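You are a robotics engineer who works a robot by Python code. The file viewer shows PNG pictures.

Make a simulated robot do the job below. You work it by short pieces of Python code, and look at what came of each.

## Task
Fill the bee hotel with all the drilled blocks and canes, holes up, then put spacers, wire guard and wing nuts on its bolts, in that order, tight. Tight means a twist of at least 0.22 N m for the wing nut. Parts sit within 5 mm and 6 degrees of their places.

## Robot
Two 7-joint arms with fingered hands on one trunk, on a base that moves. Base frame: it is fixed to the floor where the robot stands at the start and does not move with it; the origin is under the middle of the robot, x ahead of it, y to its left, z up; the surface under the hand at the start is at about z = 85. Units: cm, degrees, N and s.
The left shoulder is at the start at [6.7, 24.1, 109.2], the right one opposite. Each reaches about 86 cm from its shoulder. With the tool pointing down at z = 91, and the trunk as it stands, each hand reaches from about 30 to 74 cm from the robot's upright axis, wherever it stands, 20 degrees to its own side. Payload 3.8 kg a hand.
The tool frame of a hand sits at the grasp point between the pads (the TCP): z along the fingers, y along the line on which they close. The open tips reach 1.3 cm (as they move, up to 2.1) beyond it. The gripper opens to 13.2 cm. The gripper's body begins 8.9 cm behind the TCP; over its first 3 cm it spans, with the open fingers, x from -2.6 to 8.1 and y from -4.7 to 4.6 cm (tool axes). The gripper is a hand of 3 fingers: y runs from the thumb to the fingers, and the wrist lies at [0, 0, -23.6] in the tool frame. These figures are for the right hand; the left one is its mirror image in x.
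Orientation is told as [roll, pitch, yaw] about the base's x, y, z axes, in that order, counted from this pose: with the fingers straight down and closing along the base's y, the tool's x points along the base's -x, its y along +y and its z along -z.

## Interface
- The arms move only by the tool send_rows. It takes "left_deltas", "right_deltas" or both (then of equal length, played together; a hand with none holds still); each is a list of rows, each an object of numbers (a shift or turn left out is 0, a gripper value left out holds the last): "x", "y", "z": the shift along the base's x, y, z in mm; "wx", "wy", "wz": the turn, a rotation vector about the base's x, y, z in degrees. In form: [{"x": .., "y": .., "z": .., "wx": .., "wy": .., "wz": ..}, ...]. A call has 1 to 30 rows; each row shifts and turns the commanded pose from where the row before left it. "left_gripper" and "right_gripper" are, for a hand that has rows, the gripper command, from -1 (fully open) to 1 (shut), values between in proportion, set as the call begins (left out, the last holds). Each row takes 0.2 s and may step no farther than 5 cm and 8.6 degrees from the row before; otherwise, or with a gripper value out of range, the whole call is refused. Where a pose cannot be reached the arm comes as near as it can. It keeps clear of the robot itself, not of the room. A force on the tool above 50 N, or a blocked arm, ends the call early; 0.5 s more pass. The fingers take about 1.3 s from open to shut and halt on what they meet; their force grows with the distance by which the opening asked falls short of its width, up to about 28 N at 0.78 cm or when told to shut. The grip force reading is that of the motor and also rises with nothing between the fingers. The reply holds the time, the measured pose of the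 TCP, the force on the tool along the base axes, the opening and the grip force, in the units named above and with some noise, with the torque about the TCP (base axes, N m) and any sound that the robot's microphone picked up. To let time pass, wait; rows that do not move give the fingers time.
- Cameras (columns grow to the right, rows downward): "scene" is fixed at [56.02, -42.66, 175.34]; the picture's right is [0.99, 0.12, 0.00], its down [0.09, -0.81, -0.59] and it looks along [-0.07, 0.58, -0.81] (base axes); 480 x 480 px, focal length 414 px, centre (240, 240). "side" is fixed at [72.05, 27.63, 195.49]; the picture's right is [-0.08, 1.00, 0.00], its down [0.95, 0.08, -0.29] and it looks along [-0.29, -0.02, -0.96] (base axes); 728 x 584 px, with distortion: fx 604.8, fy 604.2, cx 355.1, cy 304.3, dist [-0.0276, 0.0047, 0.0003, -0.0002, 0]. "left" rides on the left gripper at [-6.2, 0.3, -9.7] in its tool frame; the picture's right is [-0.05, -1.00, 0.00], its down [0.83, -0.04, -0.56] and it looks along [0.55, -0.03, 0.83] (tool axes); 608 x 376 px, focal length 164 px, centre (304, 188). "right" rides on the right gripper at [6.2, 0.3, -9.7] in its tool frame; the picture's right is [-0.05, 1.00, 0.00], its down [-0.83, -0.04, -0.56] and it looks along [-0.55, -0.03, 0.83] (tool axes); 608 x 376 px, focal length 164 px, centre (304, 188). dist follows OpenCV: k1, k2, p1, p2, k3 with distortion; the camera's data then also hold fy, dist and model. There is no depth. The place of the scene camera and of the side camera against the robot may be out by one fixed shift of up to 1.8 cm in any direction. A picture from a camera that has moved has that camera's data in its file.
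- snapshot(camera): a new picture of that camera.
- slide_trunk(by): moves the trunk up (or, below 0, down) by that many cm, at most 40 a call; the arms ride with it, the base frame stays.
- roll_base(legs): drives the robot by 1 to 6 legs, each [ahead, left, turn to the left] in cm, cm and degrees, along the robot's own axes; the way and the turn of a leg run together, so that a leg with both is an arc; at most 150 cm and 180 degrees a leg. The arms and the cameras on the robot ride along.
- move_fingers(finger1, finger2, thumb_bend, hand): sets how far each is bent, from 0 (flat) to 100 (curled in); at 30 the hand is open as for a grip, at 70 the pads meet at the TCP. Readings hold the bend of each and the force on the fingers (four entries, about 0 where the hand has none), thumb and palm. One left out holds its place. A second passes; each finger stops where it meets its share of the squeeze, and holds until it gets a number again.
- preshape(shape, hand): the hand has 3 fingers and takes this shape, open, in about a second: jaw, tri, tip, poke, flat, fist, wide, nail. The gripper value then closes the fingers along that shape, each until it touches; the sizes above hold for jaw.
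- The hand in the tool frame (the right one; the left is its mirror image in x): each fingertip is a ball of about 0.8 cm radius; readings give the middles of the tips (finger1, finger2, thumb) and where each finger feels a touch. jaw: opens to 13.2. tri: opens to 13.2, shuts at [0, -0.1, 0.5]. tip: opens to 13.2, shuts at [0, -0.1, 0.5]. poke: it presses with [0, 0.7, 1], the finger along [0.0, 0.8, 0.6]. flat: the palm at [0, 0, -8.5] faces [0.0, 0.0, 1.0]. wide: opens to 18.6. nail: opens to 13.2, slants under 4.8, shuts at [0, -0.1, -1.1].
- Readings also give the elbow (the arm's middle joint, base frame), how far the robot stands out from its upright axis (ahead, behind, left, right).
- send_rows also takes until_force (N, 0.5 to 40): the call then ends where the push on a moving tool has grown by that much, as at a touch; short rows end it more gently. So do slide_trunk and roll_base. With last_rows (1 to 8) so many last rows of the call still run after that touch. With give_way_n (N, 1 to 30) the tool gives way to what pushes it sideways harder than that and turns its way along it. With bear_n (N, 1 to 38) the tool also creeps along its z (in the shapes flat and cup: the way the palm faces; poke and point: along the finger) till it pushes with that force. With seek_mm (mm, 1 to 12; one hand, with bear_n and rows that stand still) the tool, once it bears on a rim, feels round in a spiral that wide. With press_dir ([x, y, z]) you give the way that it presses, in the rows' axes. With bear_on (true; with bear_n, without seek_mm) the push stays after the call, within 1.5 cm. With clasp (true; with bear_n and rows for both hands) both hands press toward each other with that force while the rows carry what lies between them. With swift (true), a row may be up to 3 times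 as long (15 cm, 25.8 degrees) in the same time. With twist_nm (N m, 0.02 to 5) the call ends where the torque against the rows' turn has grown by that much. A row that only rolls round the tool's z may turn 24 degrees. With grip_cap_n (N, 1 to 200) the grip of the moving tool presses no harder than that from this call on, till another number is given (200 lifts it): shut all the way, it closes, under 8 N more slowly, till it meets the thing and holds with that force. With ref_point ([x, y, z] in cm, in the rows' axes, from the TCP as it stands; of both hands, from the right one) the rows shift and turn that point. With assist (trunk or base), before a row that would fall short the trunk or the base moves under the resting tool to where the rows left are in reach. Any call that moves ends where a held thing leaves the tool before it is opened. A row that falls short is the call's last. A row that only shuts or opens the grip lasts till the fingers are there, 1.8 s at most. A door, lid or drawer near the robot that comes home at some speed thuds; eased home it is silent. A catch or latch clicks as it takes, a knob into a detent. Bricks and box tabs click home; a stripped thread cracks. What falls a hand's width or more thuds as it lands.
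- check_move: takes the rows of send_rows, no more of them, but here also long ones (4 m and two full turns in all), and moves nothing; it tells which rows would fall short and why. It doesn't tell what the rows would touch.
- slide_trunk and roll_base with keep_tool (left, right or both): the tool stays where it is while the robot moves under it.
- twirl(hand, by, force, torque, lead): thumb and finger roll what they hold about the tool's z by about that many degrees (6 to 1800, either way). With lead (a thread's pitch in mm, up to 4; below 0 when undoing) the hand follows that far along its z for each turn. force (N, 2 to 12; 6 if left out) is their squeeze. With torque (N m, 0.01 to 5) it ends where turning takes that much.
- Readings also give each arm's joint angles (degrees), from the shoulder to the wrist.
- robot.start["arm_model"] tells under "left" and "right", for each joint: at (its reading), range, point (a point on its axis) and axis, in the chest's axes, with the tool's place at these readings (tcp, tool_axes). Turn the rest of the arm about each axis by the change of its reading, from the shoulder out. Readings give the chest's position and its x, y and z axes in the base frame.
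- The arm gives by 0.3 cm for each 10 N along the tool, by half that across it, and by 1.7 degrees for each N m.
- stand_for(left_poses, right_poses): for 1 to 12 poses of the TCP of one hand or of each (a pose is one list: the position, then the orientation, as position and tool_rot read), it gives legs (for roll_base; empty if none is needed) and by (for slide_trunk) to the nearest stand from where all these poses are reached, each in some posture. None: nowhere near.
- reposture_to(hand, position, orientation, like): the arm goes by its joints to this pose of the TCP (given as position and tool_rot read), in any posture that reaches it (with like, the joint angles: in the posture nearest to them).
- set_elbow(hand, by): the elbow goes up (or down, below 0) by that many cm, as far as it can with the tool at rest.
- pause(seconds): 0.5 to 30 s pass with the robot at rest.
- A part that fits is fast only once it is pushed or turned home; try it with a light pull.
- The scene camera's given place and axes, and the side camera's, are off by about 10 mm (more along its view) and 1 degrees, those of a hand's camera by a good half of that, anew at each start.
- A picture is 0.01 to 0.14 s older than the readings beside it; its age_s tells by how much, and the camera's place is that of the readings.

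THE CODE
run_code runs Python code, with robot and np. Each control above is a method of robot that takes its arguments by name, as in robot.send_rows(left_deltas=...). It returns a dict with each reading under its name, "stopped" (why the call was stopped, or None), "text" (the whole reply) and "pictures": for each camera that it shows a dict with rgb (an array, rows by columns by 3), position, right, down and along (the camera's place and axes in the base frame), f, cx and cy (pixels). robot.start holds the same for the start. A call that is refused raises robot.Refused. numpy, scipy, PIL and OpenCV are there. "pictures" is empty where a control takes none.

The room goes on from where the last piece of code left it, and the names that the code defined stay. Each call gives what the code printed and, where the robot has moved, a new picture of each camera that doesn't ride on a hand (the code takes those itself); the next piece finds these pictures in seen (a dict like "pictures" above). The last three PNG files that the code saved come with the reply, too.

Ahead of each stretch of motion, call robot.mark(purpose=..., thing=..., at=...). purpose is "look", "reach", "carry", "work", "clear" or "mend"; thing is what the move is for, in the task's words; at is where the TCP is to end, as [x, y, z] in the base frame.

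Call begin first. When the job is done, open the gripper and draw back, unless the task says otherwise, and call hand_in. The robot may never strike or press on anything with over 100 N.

Request:
begin()

```text
The code runs in /workdir/runs/start0.
clock: 0.0
left_position: [37.81, 47.9, 109.16]
left_tool_rot: [0.0, 0.0, 0.0]
left_force: [1.2, -0.1, 0.1]
left_moment: [-0.04, 0.03, 0.03]
left_width: 13.22
left_gripper_force: 0.1
left_shape: jaw
left_bend: [30.0, 30.0, 30.0]
left_finger forces: [0.0, 0.0, 0.0, 0.0, 0.0, 0.0]
left_fingertips: [[-1.11, 7.41, 0.51], [1.12, 7.46, 0.46], [0.01, -7.48, 0.39]]
left_joint angles: [42.5, 135.0, -17.6, 96.4, -47.9, 89.8, -85.4]
left_elbow: [7.92, 48.0, 130.62]
right_position: [30.31, 3.36, 113.73]
right_tool_rot: [0.2, 0.0, 0.0]
right_force: [0.5, 0.2, -1.0]
right_moment: [-0.04, -0.01, 0.03]
right_width: 13.18
right_gripper_force: 0.1
right_shape: jaw
right_bend: [30.0, 30.0, 30.0]
right_finger forces: [0.1, 0.0, 0.0, 0.0, 0.0, 0.0]
right_fingertips: [[1.23, 7.37, 0.52], [-1.22, 7.46, 0.51], [0.04, -7.52, 0.41]]
right_joint angles: [133.8, 34.0, -49.8, 103.5, -59.5, 110.9, -159.7]
right_elbow: [37.57, -23.27, 124.94]
trunk travel left (down, up): [-40.0, 8.2]
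robot x, y, heading: [-0.32, 0.1, -0.0]
stands out: [46.6, 28.0, 56.2, 30.8]
chest position: [3.39, -0.05, 110.0]
chest axes: [[0.9148, 0.0, -0.4039], [0.0, 1.0, 0.0], [0.4039, 0.0, 0.9148]]
at 0 s; pictures: scene, side
```

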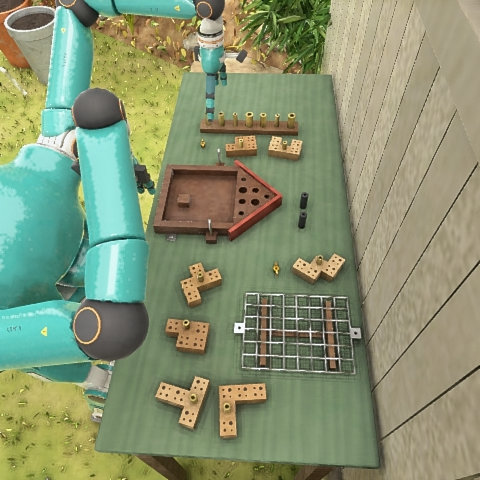

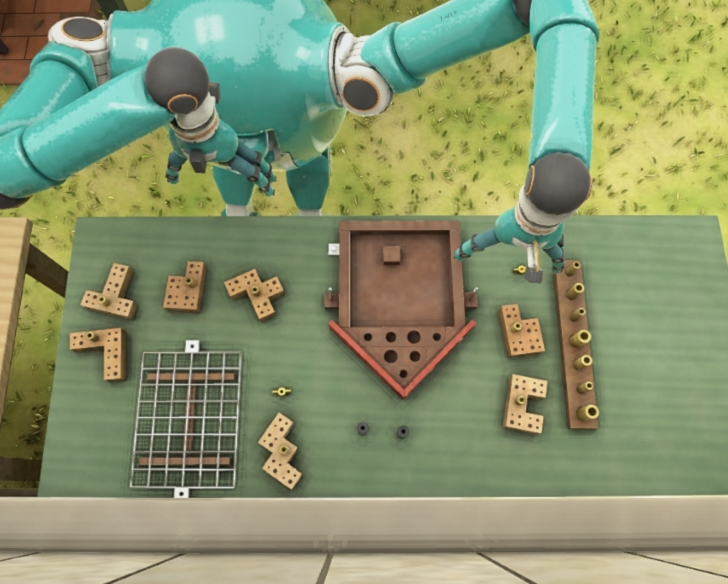

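```python
import numpy as np, cv2, pickle
from PIL import Image
print(robot.start.keys())
print(robot.start['arm_model'])
P=robot.start['pictures']
for k,v in P.items():
    print(k,{a:(b if a!='rgb' else b.shape) for a,b in v.items()})
def save(im,name,s=1):
    im=np.asarray(im)
    if s!=1: im=cv2.resize(im,None,fx=s,fy=s,interpolation=cv2.INTER_CUBIC)
    Image.fromarray(im).save(name)
L=robot.snapshot(camera='left'); R=robot.snapshot(camera='right')
print(L['text'])
for k,v in L['pictures'].items():
    print(k,{a:(b if a!='rgb' else b.shape) for a,b in v.items()})
save(L['pictures']['left']['rgb'],'l.png',2); save(R['pictures']['right']['rgb'],'r.png',2)
save(P['side']['rgb'][200:510,40:640],'s.png',3)
```

```text
dict_keys(['stopped', 'text', 'clock', 'left_position', 'left_tool_rot', 'left_force', 'left_moment', 'left_width', 'left_gripper_force', 'left_shape', 'left_bend', 'left_finger forces', 'left_fingertips', 'left_joint angles', 'left_elbow', 'right_position', 'right_tool_rot', 'right_force', 'right_moment', 'right_width', 'right_gripper_force', 'right_shape', 'right_bend', 'right_finger forces', 'right_fingertips', 'right_joint angles', 'right_elbow', 'trunk travel left (down, up)', 'robot x, y, heading', 'stands out', 'chest position', 'chest axes', 'pictures', 'arm_model'])
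{'left': {'at': [42.47, 134.98, -17.61, 96.42, -47.88, 89.77, -85.39], 'range': [[-66.0, 170.0], [-23.0, 147.0], [-147.0, 147.0], [2.0, 144.0], [-164.0, 164.0], [-115.0, 115.0], [-172.0, 172.0]], 'point': [[2.0, 17.39, 0.0], [3.38, 24.13, 0.51], [0.33, 31.32, 6.22], [-4.16, 48.11, 20.92], [3.91, 49.53, 26.61], [22.39, 47.91, 34.68], [24.61, 47.91, 29.65]], 'axis': [[0.0, -0.9553, -0.2955], [0.7376, -0.1995, 0.6451], [0.3148, -0.7435, -0.59], [0.3462, 0.6687, -0.658], [-0.9134, 0.0802, -0.399], [0.0734, 0.9968, 0.0325], [-0.4041, 0.0, 0.9147]], 'slides': [False, False, False, False, False, False, False], 'tcp': [31.94, 47.91, 13.06], 'tool_axes': [[-0.9147, -0.0001, -0.4041], [-0.0001, 1.0, 0.0], [0.4041, 0.0, -0.9147]]}, 'right': {'at': [133.83, 34.0, -49.81, 103.48, -59.47, 110.94, -159.71], 'range': [[-66.0, 170.0], [-23.0, 147.0], [-147.0, 147.0], [2.0, 144.0], [-164.0, 164.0], [-115.0, 115.0], [-172.0, 172.0]], 'point': [[2.0, -17.39, 0.0], [3.47, -23.27, 3.3], [10.15, -24.05, 10.25], [24.89, -23.25, 27.58], [22.48, -14.54, 31.78], [13.56, 3.19, 35.77], [15.79, 3.19, 30.74]], 'axis': [[0.0, -0.9553, 0.2955], [0.6925, -0.2132, -0.6892], [0.6906, -0.0803, 0.7187], [-0.6636, -0.4655, 0.5856], [-0.4406, 0.8758, 0.1969], [-0.8579, -0.3462, -0.3798], [0.4045, 0.001, -0.9146]], 'slides': [False, False, False, False, False, False, False], 'tcp': [23.12, 3.21, 14.15], 'tool_axes': [[-0.9146, 0.0006, -0.4045], [0.0001, 1.0, 0.0011], [0.4045, 0.001, -0.9146]]}}
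scene {'position': array([ 56.02, -42.66, 175.34]), 'right': array([0.9933, 0.1156, 0.    ]), 'down': array([ 0.0938, -0.8054, -0.5852]), 'along': array([-0.0677,  0.5813, -0.8109]), 'f': 414.0, 'cx': 240.0, 'cy': 240.0, 'age_s': 0.095, 'rgb': (480, 480, 3)}
right {'position': array([ 23.98,   3.58, 123.44]), 'right': array([0.0519, 0.9986, 0.0016]), 'down': array([ 0.8306, -0.0441,  0.5551]), 'along': array([ 0.5544, -0.0274, -0.8317]), 'f': 164.1, 'cx': 304.0, 'cy': 188.0, 'age_s': 0.092, 'rgb': (376, 608, 3)}
left {'position': array([ 44.07,  48.06, 118.8 ]), 'right': array([ 0.054 , -0.9985,  0.001 ]), 'down': array([-0.8312, -0.0444,  0.5542]), 'along': array([-0.5534, -0.0308, -0.8323]), 'f': 164.1, 'cx': 304.0, 'cy': 188.0, 'age_s': 0.106, 'rgb': (376, 608, 3)}
side {'position': array([ 72.05,  27.63, 195.49]), 'right': array([-0.0843,  0.9964,  0.    ]), 'down': array([ 0.9538,  0.0807, -0.2894]), 'along': array([-0.2884, -0.0244, -0.9572]), 'f': 604.8, 'cx': 355.1, 'cy': 304.3, 'fy': 604.2, 'dist': array([-0.0276,  0.0047,  0.0003, -0.0002,  0.    ]), 'model': 'radial', 'age_s': 0.118, 'rgb': (584, 728, 3)}
taken
left {'position': array([ 44.07,  48.06, 118.8 ]), 'right': array([ 0.054 , -0.9985,  0.001 ]), 'down': array([-0.8312, -0.0444,  0.5542]), 'along': array([-0.5534, -0.0308, -0.8323]), 'f': 164.1, 'cx': 304.0, 'cy': 188.0, 'age_s': 0.106, 'rgb': (376, 608, 3)}
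at 0 s; pictures: l.png, r.png, s.png
```

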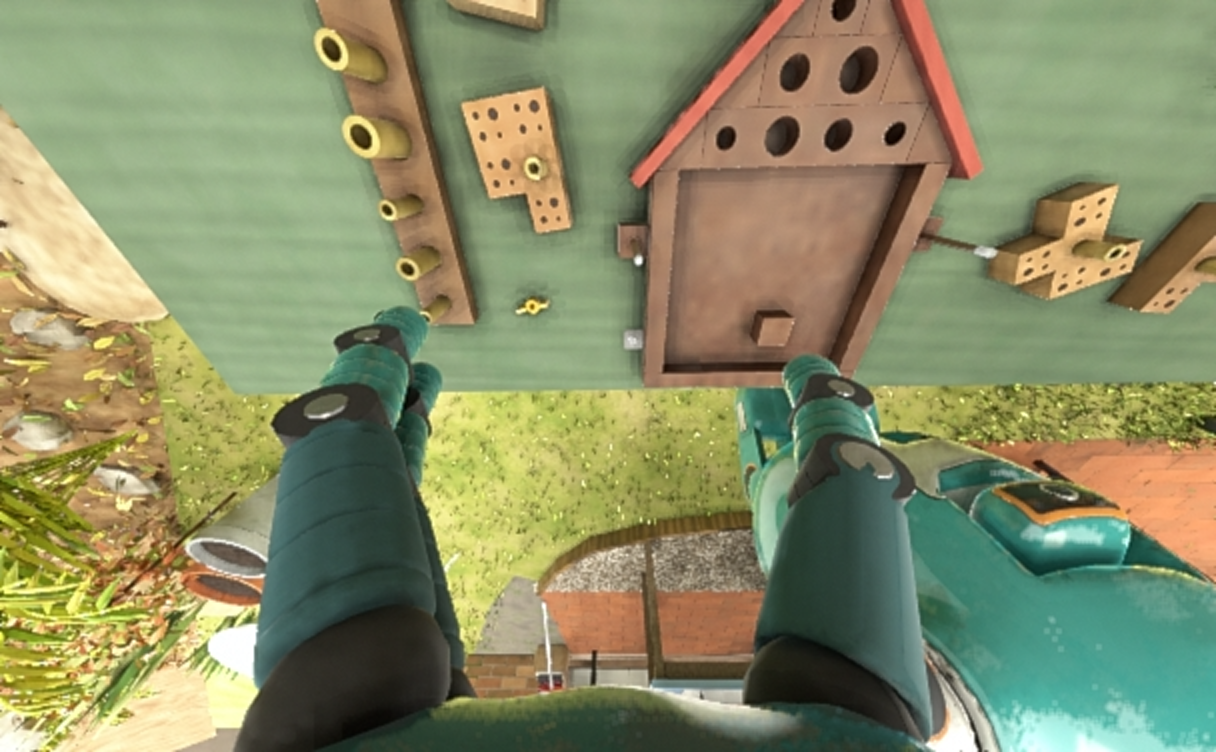

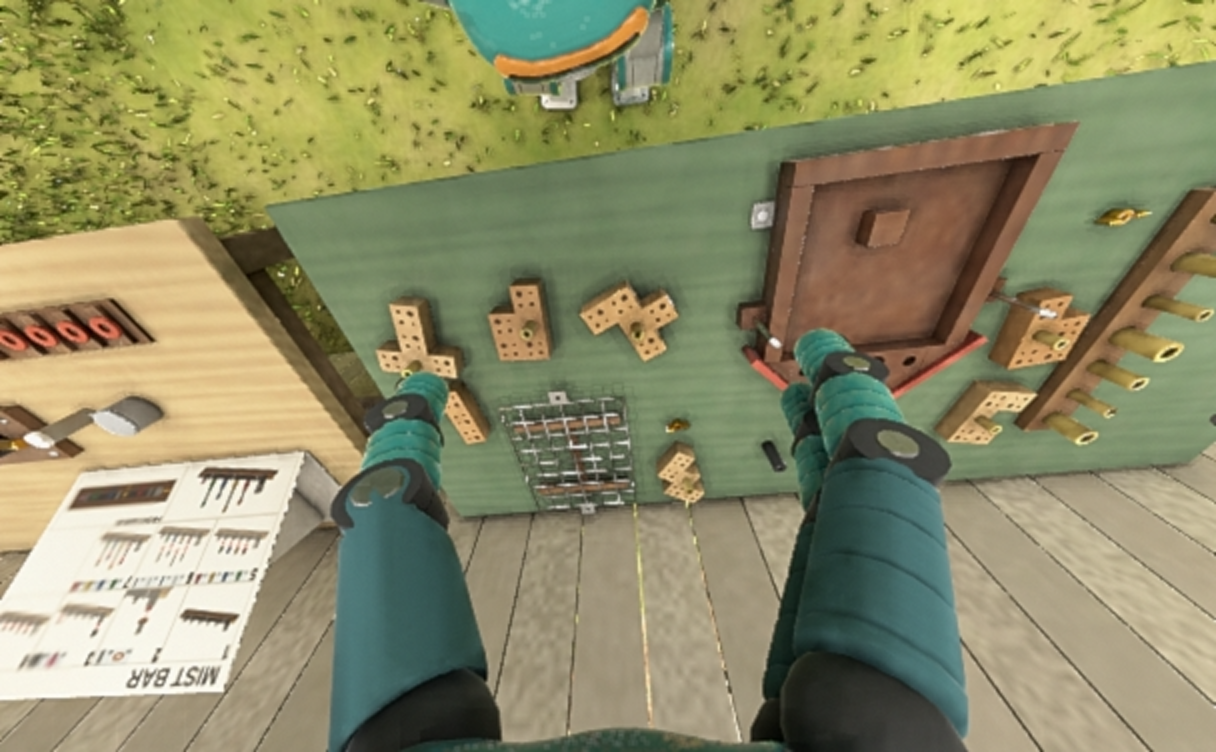

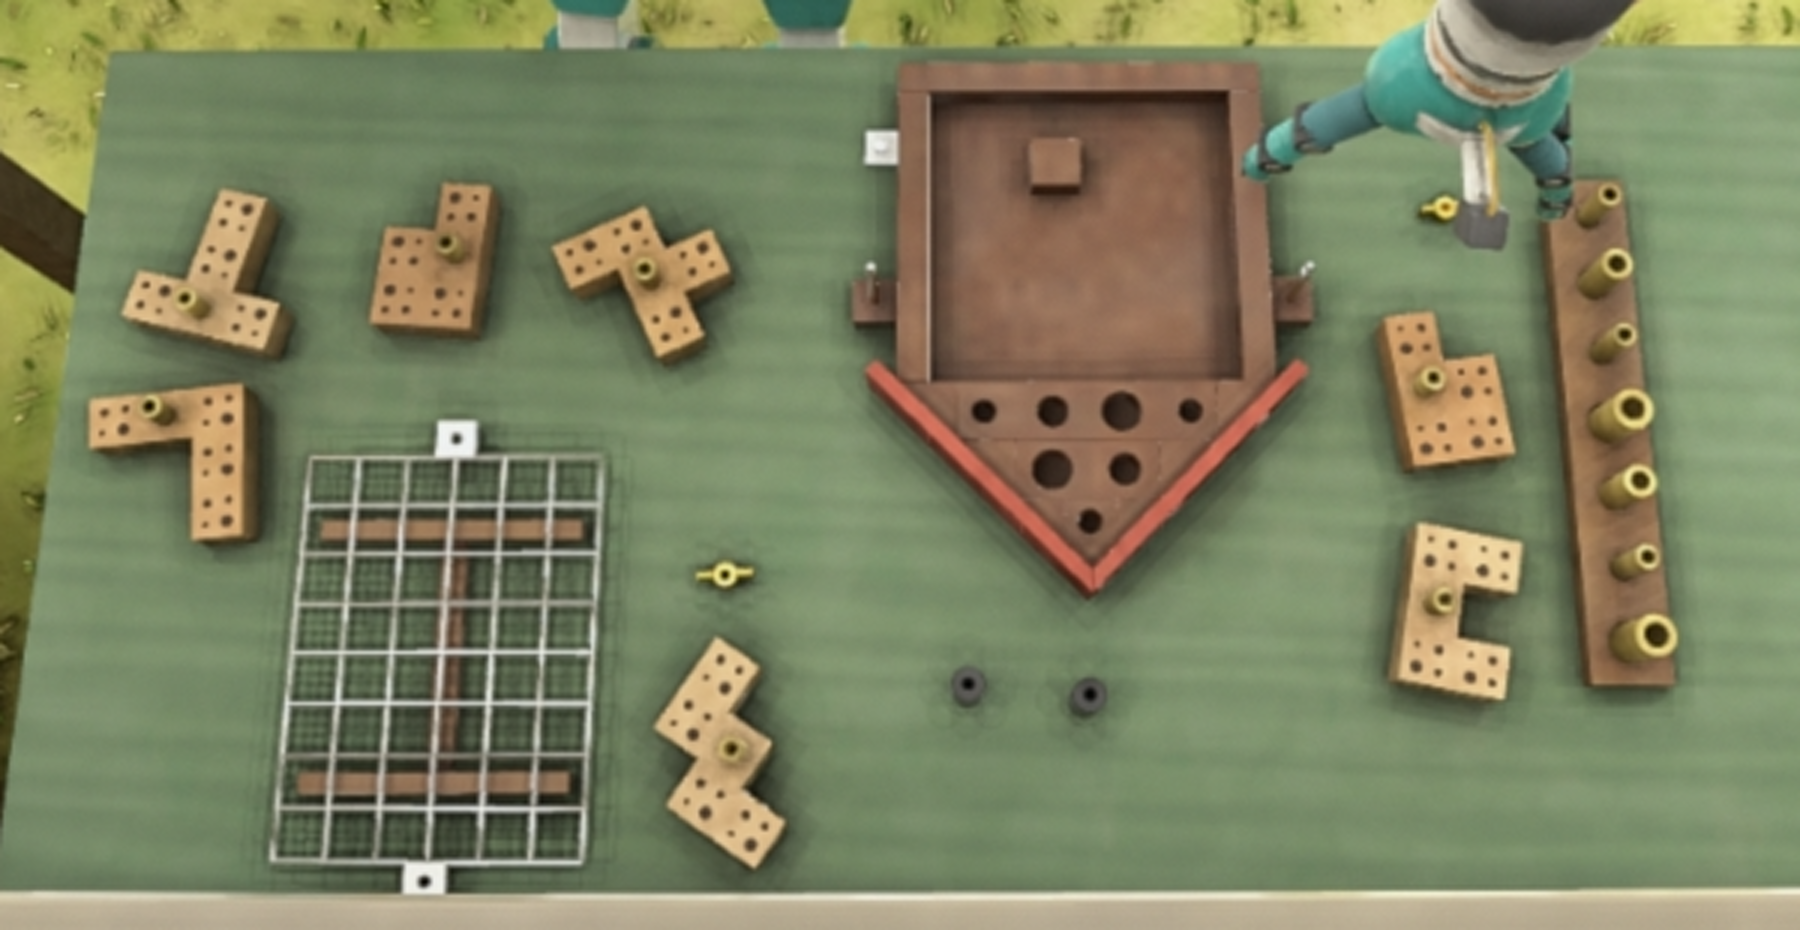

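```python
import time
def avg(cam,n=6):
    ps=[robot.snapshot(camera=cam)['pictures'][cam] for i in range(n)]
    d=dict(ps[-1]); d['rgb']=np.mean([p['rgb'].astype(np.float32) for p in ps],0)
    return d
t=time.time()
A0={c:avg(c,8) for c in ['scene','side','left','right']}
print(time.time()-t)
def crop(p,x0,y0,x1,y1,s,name,grid=10):
    im=np.clip(p['rgb'],0,255).astype(np.float32)[y0:y1,x0:x1]
    im=np.clip(cv2.resize(im,None,fx=s,fy=s,interpolation=cv2.INTER_CUBIC),0,255).astype(np.uint8).copy()
    if grid:
        for x in range((x0//grid+1)*grid,x1,grid):
            X=int((x-x0+.5)*s); cv2.line(im,(X,0),(X,8),(255,255,255),1)
            if x%(2*grid)==0: cv2.putText(im,str(x),(X-12,20),0,.4,(255,255,255),1)
        for y in range((y0//grid+1)*grid,y1,grid):
            Y=int((y-y0+.5)*s); cv2.line(im,(0,Y),(8,Y),(255,255,255),1)
            if y%(2*grid)==0: cv2.putText(im,str(y),(10,Y+4),0,.4,(255,255,255),1)
    if name: Image.fromarray(im).save(name)
    return im
crop(A0['side'],310,210,500,450,6,'a.png');crop(A0['scene'],140,100,330,290,7,'b.png');crop(A0['scene'],140,240,370,450,6,'c.png')
print(robot.snapshot(camera='side').keys())
```

```text
13.156072854995728
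dict_keys(['stopped', 'text', 'taken', 'pictures'])
at 0 s; pictures: a.png, b.png, c.png
```

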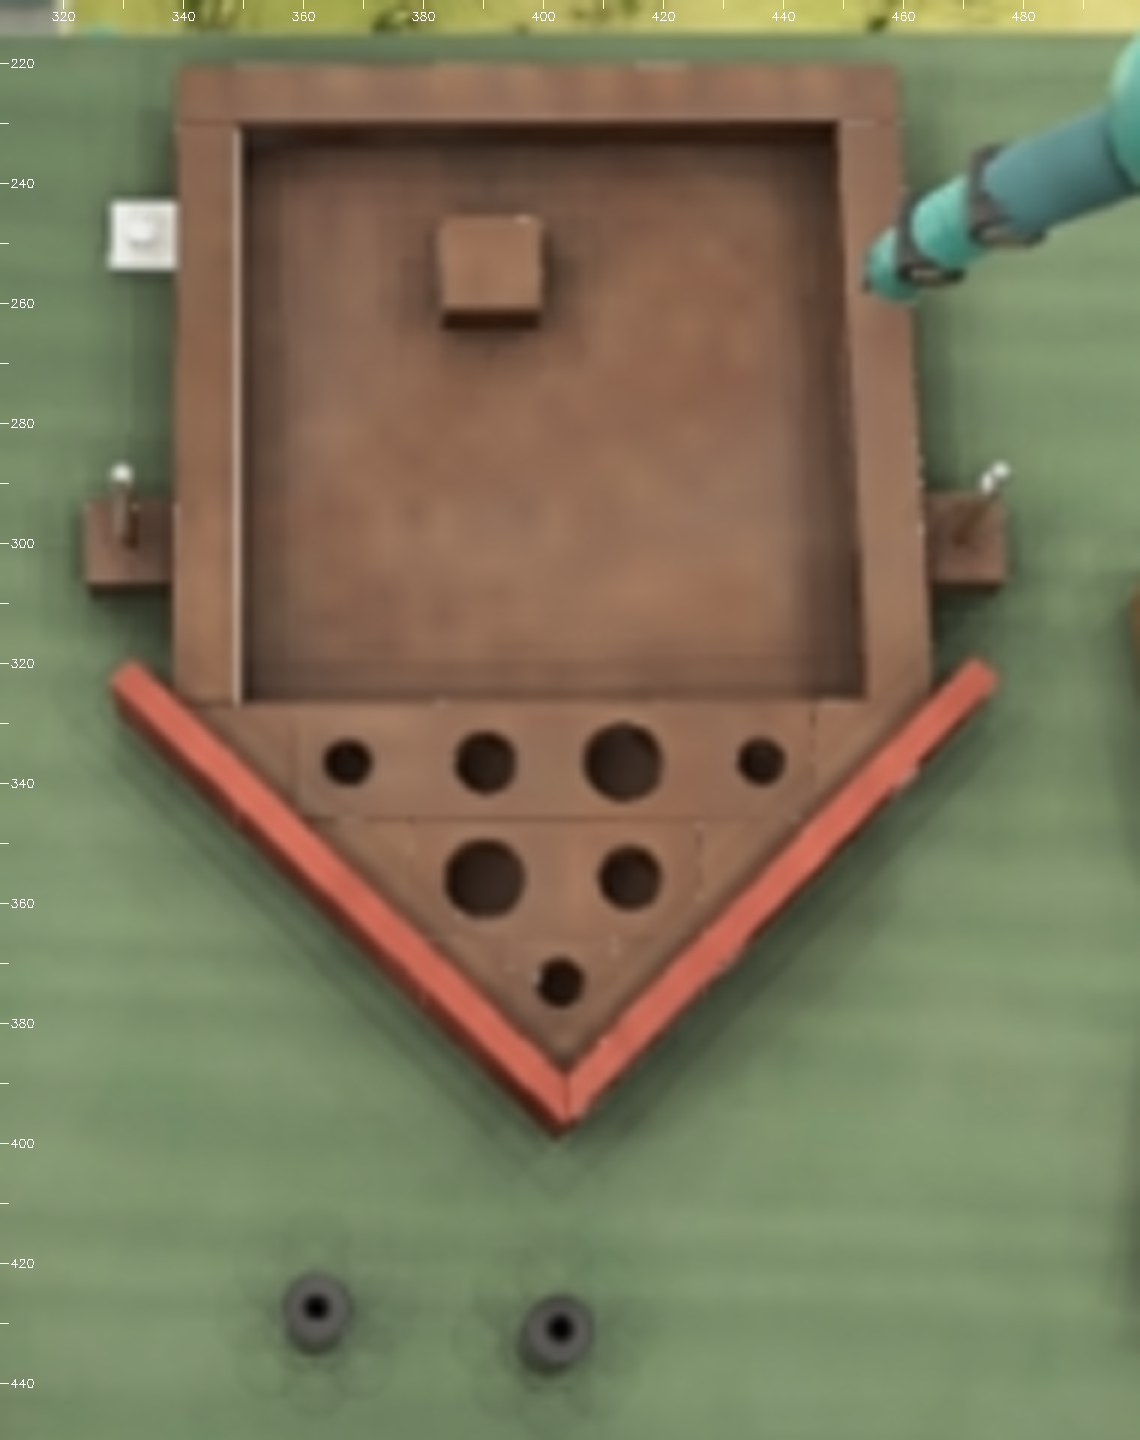

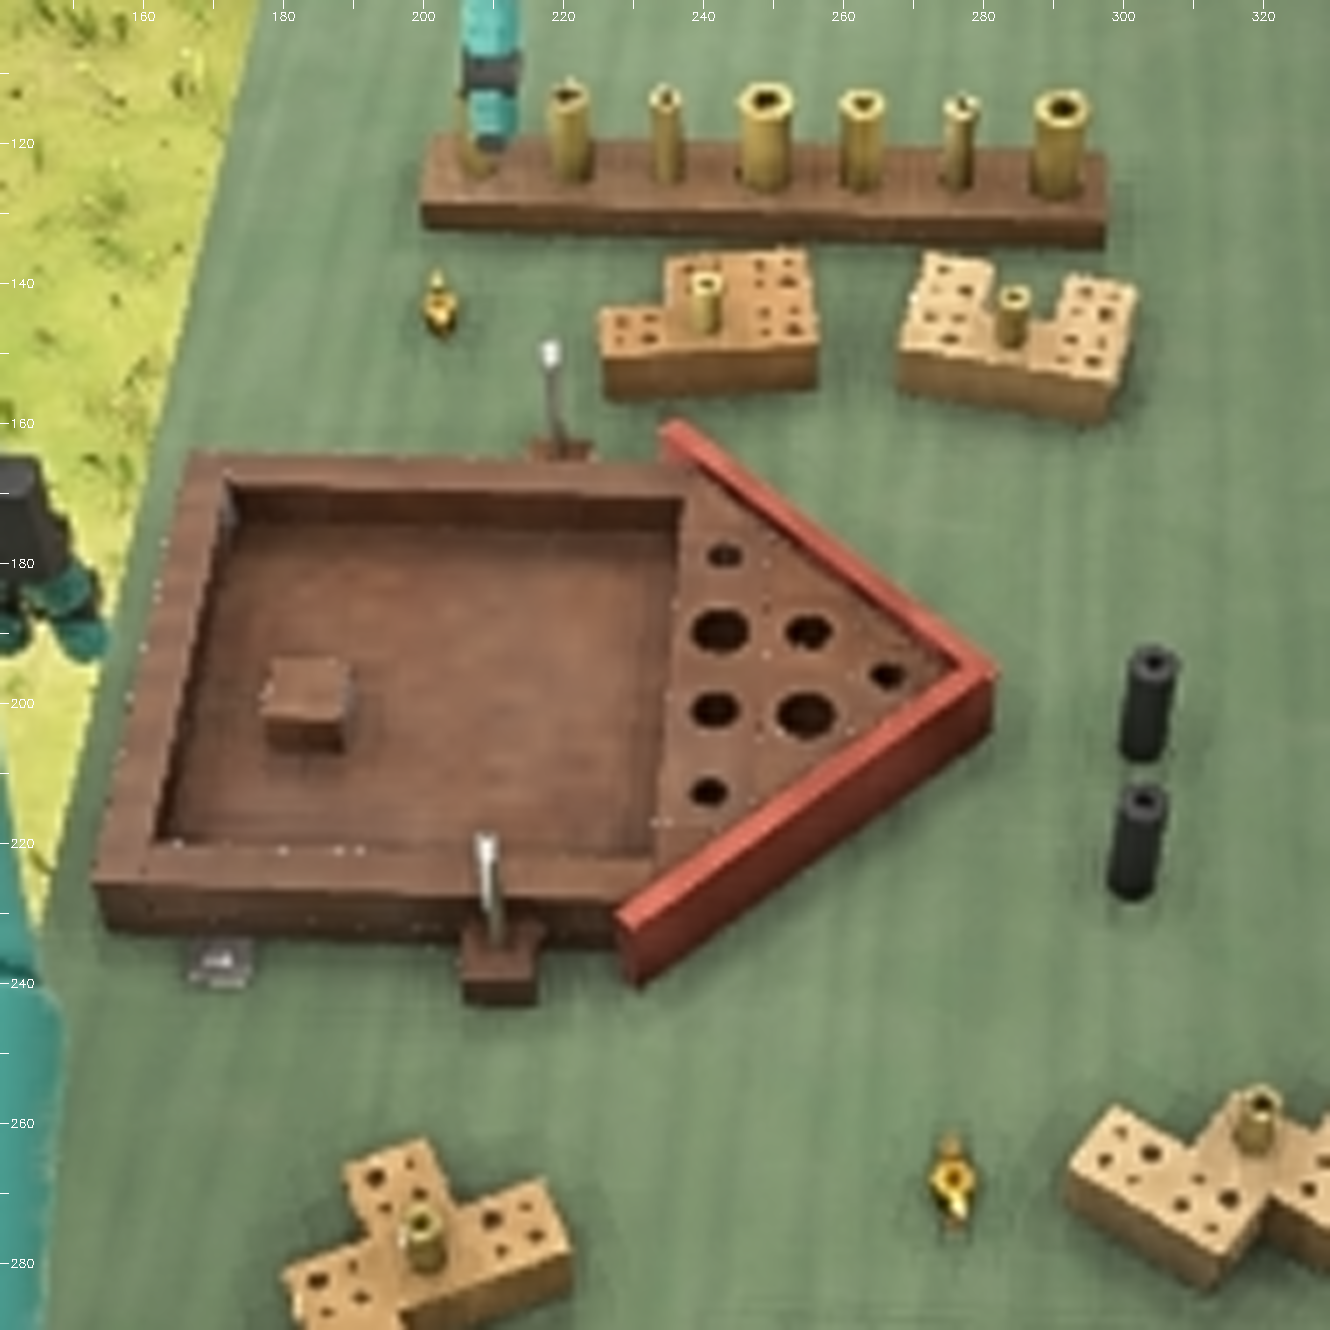

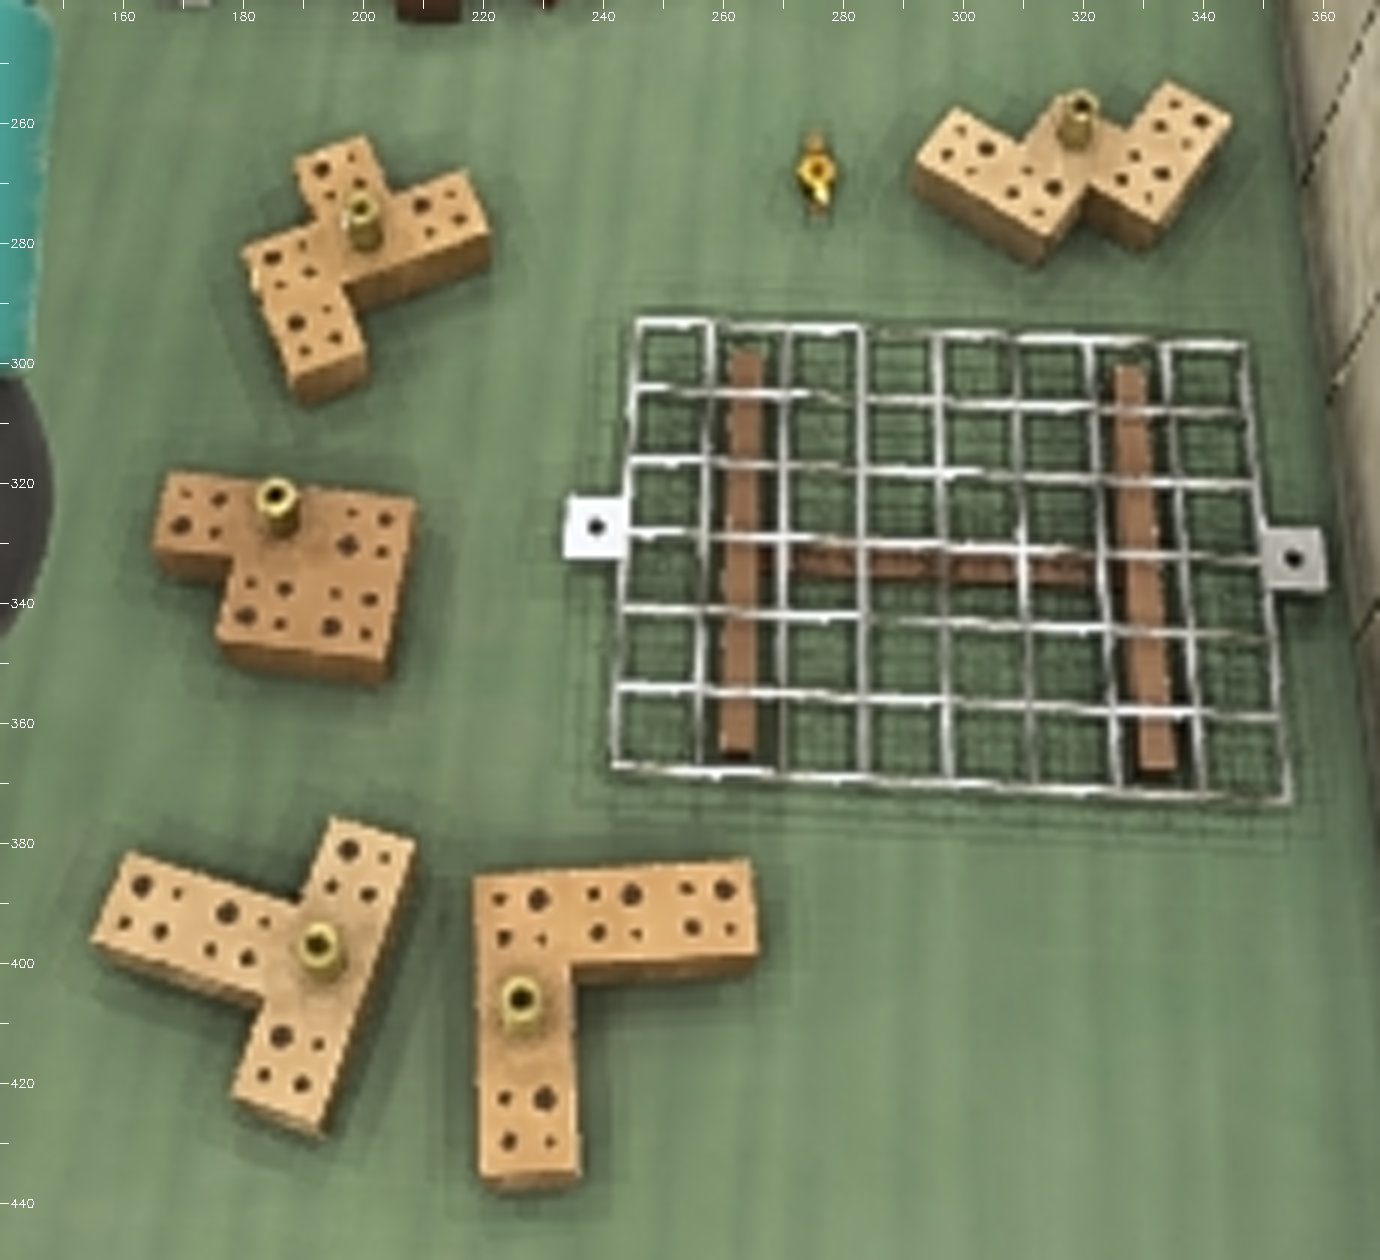

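```python
crop(A0['side'],60,250,320,505,5,'a.png');crop(A0['side'],480,240,620,445,7,'b.png');crop(A0['left'],140,0,608,210,4,'c.png')
```

```text
at 0 s; pictures: a.png, b.png, c.png
```

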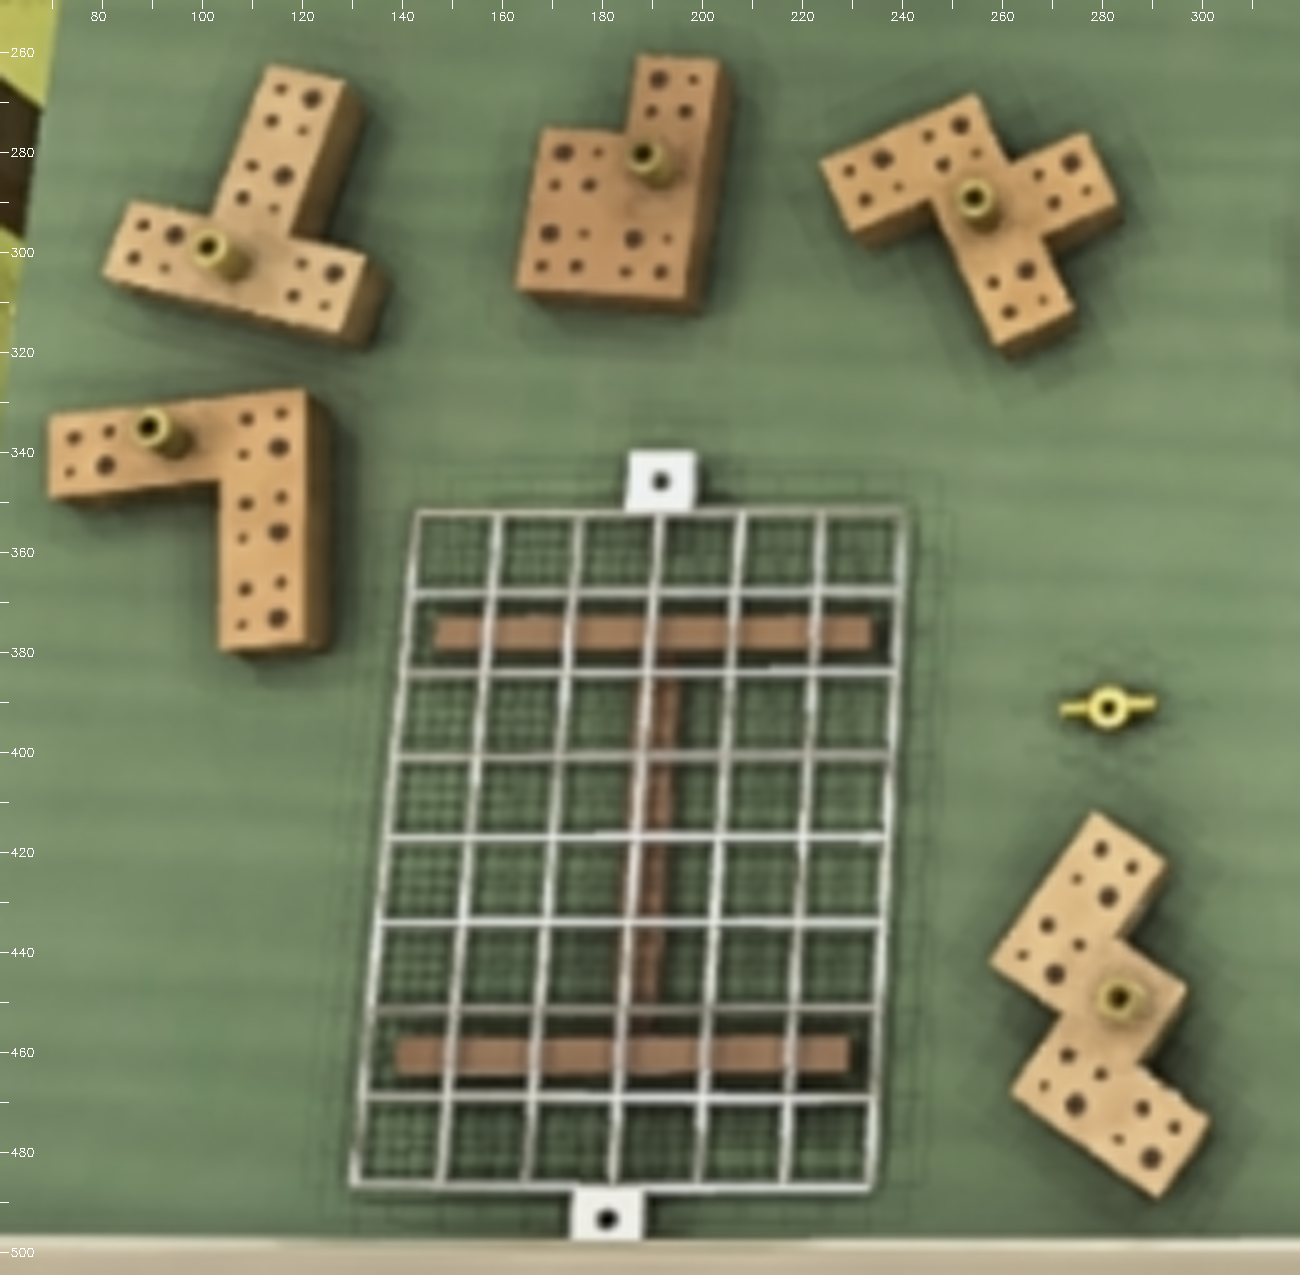

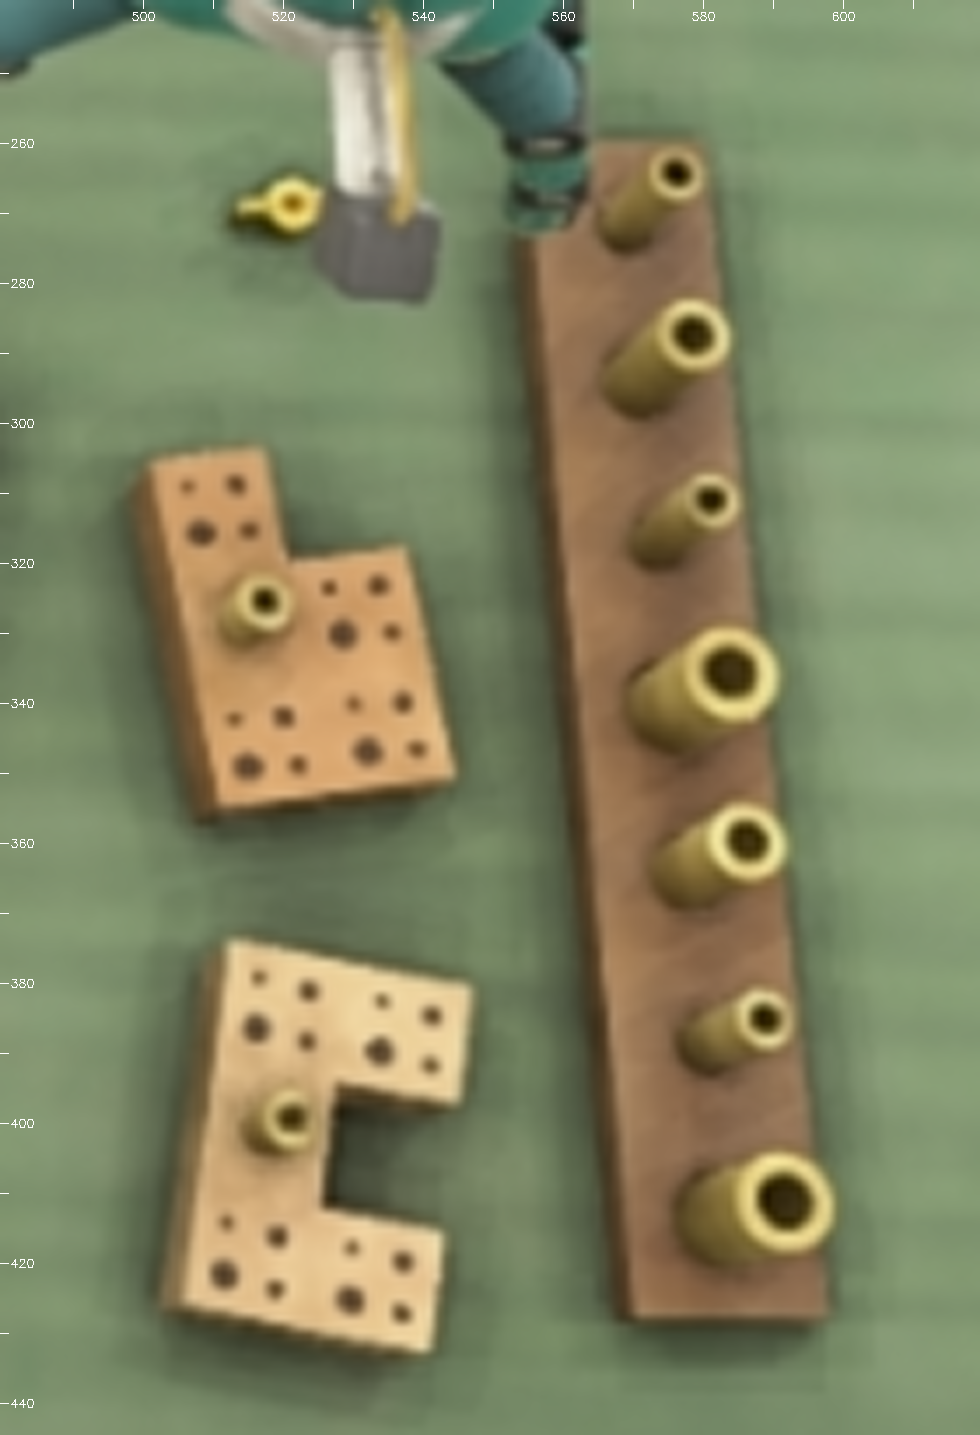

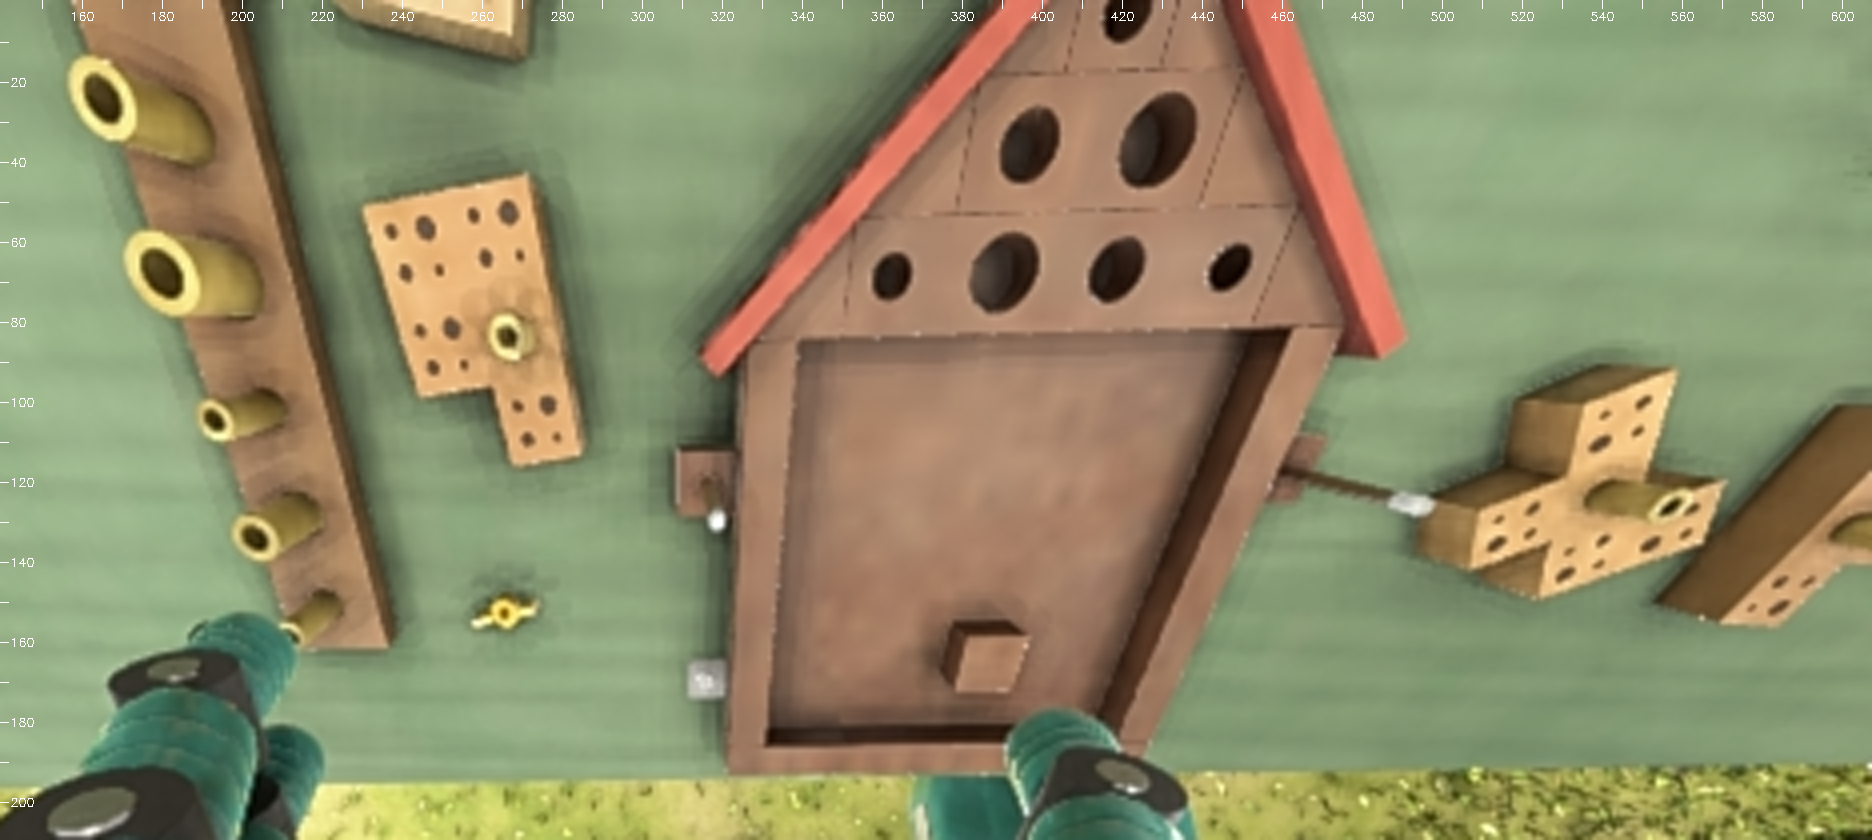

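```python
from scipy.spatial.transform import Rotation as Rot
from scipy.optimize import least_squares
CAL={c:np.zeros(6) for c in ['scene','side','left','right']}
for c in A0: A0[c]['cam']=c
def campose(p,cal=None):
    d=(cal or CAL)[p['cam']]
    R=np.array([p['right'],p['down'],p['along']],float).T
    u,_,vt=np.linalg.svd(R); R=u@vt
    t=np.array(p['position'],float)+R@d[:3]
    R=R@Rot.from_rotvec(np.radians(d[3:6])).as_matrix()
    if 'dp' in p:
        t=t+p['dp'][:3]; R=Rot.from_rotvec(np.radians(p['dp'][3:])).as_matrix()@R
    return R,t
def proj(p,X,cal=None,Rt=None):
    R,t=Rt or campose(p,cal)
    X=np.asarray(X,float); q=(X-t)@R
    x=q[...,0]/q[...,2]; y=q[...,1]/q[...,2]
    if 'dist' in p:
        k1,k2,p1,p2,k3=p['dist']; r2=x*x+y*y; k=1+k1*r2+k2*r2*r2+k3*r2**3
        x,y=x*k+2*p1*x*y+p2*(r2+2*x*x), y*k+p1*(r2+2*y*y)+2*p2*x*y
    return np.stack([p['f']*x+p['cx']-.5,p.get('fy',p['f'])*y+p['cy']-.5],-1)
def ray(p,uv,cal=None):
    R,t=campose(p,cal); uv=np.asarray(uv,float)
    xd=(uv[...,0]+.5-p['cx'])/p['f']; yd=(uv[...,1]+.5-p['cy'])/p.get('fy',p['f'])
    x,y=xd.copy(),yd.copy()
    if 'dist' in p:
        k1,k2,p1,p2,k3=p['dist']
        for i in range(8):
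            r2=x*x+y*y; k=1+k1*r2+k2*r2*r2
            x,y=(xd-2*p1*x*y-p2*(r2+2*x*x))/k,(yd-p1*(r2+2*y*y)-2*p2*x*y)/k
    d=np.stack([x,y,np.ones_like(x)],-1)@R.T
    return t,d/np.linalg.norm(d,axis=-1,keepdims=True)
def onz(p,uv,z):
    t,d=ray(p,uv); return t+d*((z-t[2])/d[...,2])[...,None]
def tri(obs):
    A=np.zeros((3,3));b=np.zeros(3)
    for p,uv in obs:
        t,d=ray(p,uv); M=np.eye(3)-np.outer(d,d); A+=M; b+=M@t
    return np.linalg.solve(A,b)
def C(x0,y0,s): return lambda X,Y: np.array([x0+X/s-.5,y0+Y/s-.5])
s1=C(310,210,6); n1=C(140,100,7); l1=C(140,0,4); s2=C(60,250,5); s3=C(480,240,7); n2=C(140,240,6); r1=C(0,0,2)
PT={
'h1':dict(side=s1(348,762),scene=n1(709,792),left=l1(1230,267)),
'h2':dict(side=s1(486,763),scene=n1(715,710),left=l1(1116,270)),
'h3':dict(side=s1(623,762),scene=n1(720,632),left=l1(1004,272)),
'h4':dict(side=s1(761,762),scene=n1(725,556),left=l1(892,276),right=r1(909,361)),
'h5':dict(side=s1(485,879),scene=n1(806,715),left=l1(1157,140)),
'h6':dict(side=s1(630,878),scene=n1(808,632),left=l1(1029,145)),
'h7':dict(side=s1(560,982),scene=n1(886,675)),
'c1':dict(side=s1(240,122),scene=n1(155,843),right=r1(815,185)),
'c2':dict(side=s1(838,121),scene=n1(226,483),left=l1(764,745),right=r1(1040,153)),
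'c3':dict(side=s1(866,698),scene=n1(684,499),left=l1(798,341),right=r1(951,339)),
'c4':dict(side=s1(241,703),scene=n1(654,858),left=l1(1292,327)),
'bR':dict(side=s1(121,472),scene=n1(486,840),left=l1(1427,506),right=r1(776,344)),
'bL':dict(side=s1(1000,470),scene=n1(551,347),left=l1(717,522),right=r1(1052,314)),
'sp1':dict(side=s1(316,1307),scene=n1(1143,800)),
'sp2':dict(side=s1(560,1328),scene=n1(1154,662)),
'nutR':dict(side=s2(1108,708),scene=n1(953,1178)),
'nutL':dict(side=s3(293,203),scene=n1(440,303),left=l1(504,612)),
'g1':dict(side=s2(661,481),scene=n2(596,527),right=r1(558,398)),
'g2':dict(side=s2(607,1218),scene=n2(1294,558)),
'k2':dict(side=s3(692,334),scene=n1(568,95),left=l1(254,539)),
'k3':dict(side=s3(710,499),scene=n1(665,98),left=l1(214,420)),
'k4':dict(side=s3(730,674),scene=n1(766,99),left=l1(162,274),right=r1(1167,351)),
'k5':dict(side=s3(747,841),scene=n1(863,103),left=l1(103,98),right=r1(1137,383)),
'k6':dict(side=s3(764,1018),scene=n1(962,105)),
'k7':dict(side=s3(786,1201),scene=n1(1062,107),right=r1(1087,437)),
'hT':dict(side=s2(208,247),scene=n2(317,944)),
'hV':dict(side=s2(149,427),scene=n2(521,998)),
'hP1':dict(side=s2(643,153),scene=n2(275,495),right=r1(528,334)),
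'hF':dict(side=s2(974,198),scene=n2(361,208),left=l1(1672,505),right=r1(637,335)),
'hW':dict(side=s2(1120,997),scene=n2(1081,106)),
'hP2':dict(side=s3(265,600),scene=n1(707,284),left=l1(507,337),right=r1(1058,343)),
'hU':dict(side=s3(291,1117),scene=n1(1014,296)),
'Fa':dict(side=s2(1026,271),scene=n2(422,205),left=l1(1600,443)),
'Fb':dict(side=s2(1071,162),scene=n2(322,169),left=l1(1497,543)),
'Pa':dict(side=s3(367,751),scene=n1(789,281),left=l1(426,228)),
'Pb':dict(side=s3(248,767),scene=n1(794,328),left=l1(509,212)),
'Ta':dict(side=s2(312,98),scene=n2(142,885)),
'Va':dict(side=s2(278,618),scene=n2(724,889)),
'Wa':dict(side=s2(1151,1158),scene=n2(1201,121)),
}
names=list(PT); X0=np.array([tri([(A0[c],uv) for c,uv in PT[n].items()]) for n in names])
cams=list(CAL)
def res(v):
    cal={c:v[6*i:6*i+6] for i,c in enumerate(cams)}; X=v[24:].reshape(-1,3); r=[]
    Rt={c:campose(A0[c],cal) for c in cams}
    for n,x in zip(names,X):
        for c,uv in PT[n].items(): r+=list((proj(A0[c],x,Rt=Rt[c])-uv)/.3)
    for c in cams:
        r+=list(cal[c]/(np.array([1.2,1.2,1.6,1,1,1]) if c in('scene','side') else np.array([.4,.4,.5,.5,.5,.5])))
    return np.array(r)
o=least_squares(res,np.r_[np.zeros(24),X0.ravel()],loss='soft_l1')
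np.set_printoptions(precision=2,suppress=True,linewidth=160)
for i,c in enumerate(cams): CAL[c]=o.x[6*i:6*i+6].copy(); print(c,CAL[c])
XP=dict(zip(names,o.x[24:].reshape(-1,3)))
for n in names: print(n,XP[n],[np.round(np.linalg.norm(proj(A0[c],XP[n])-uv),2).item() for c,uv in PT[n].items()])
```

```text
scene [ 1.67  0.14  1.14 -0.34 -1.45 -0.18]
side [-0.71  0.22  0.42 -0.45 -0.01  0.68]
left [ 0.01 -0.12 -0.31  0.23 -0.18 -0.13]
right [ 0.01 -0.33 -0.34 -0.06 -0.21 -0.35]
h1 [47.07 27.05 88.8 ] [0.06, 0.1, 0.02]
h2 [46.77 31.18 88.74] [0.08, 0.08, 0.07]
h3 [46.47 35.29 88.72] [0.1, 0.08, 0.11]
h4 [46.15 39.42 88.73] [0.07, 0.14, 0.1, 0.29]
h5 [50.34 31.35 88.75] [0.04, 0.04, 0.05]
h6 [49.98 35.66 88.74] [0.06, 0.21, 0.05]
h7 [53.25 33.73 88.77] [0.1, 0.17]
c1 [26.59 22.24 88.79] [0.2, 0.39, 0.1]
c2 [25.09 41.16 88.69] [0.12, 0.33, 0.22, 0.07]
c3 [43.9  42.56 88.6 ] [0.16, 0.41, 0.1, 4.01]
c4 [45.43 23.68 88.77] [0.23, 0.15, 0.3]
bR [40.15 19.77 94.  ] [0.5, 0.19, 0.12, 0.25]
bL [38.14 45.51 93.77] [0.24, 0.73, 0.13, 0.18]
sp1 [63.36 27.2  90.49] [0.07, 0.12]
sp2 [63.45 34.13 90.43] [0.01, 0.02]
nutR [57.73 12.28 86.8 ] [0.05, 0.08]
nutL [31.19 55.37 86.57] [0.1, 0.03, 0.13]
g1 [50.83 -4.75 87.61] [0.12, 0.06, 0.15]
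g2 [76.44 -2.79 87.69] [0.03, 0.04]
k2 [35.78 64.46 91.27] [0.14, 0.11, 0.19]
k3 [40.2  64.79 91.2 ] [0.04, 0.14, 0.08]
k4 [44.7  65.21 91.09] [0.23, 0.26, 0.06, 0.08]
k5 [49.05 65.43 91.16] [0.16, 0.05, 0.15, 0.08]
k6 [53.47 65.7  91.22] [0.02, 0.03]
k7 [57.91 66.11 91.19] [0.11, 0.06, 0.12]
hT [ 44.02 -21.59  90.7 ] [0.11, 0.12]
hV [ 50.85 -22.41  90.75] [0.05, 0.05]
hP1 [39.38 -6.28 90.75] [0.1, 0.21, 0.43]
hF [40.18  5.95 90.66] [0.13, 0.15, 0.08, 0.35]
hW [67.93 14.23 90.55] [0.04, 0.05]
hP2 [43.49 53.61 90.31] [0.3, 0.23, 0.13, 0.58]
hU [56.63 54.2  90.49] [0.03, 0.06]
Fa [42.1   7.76 88.28] [0.14, 0.09, 0.06]
Fb [37.8   8.94 88.3 ] [0.04, 0.15, 0.08]
Pa [46.67 56.81 88.08] [0.06, 0.14, 0.07]
Pb [47.3  53.71 88.15] [0.21, 0.11, 0.15]
Ta [ 37.32 -19.88  88.34] [0.04, 0.05]
Va [ 56.95 -17.5   88.39] [0.01, 0.01]
Wa [73.07 15.57 88.33] [0.02, 0.03]
at 0 s; pictures: none, as the robot has not moved
```

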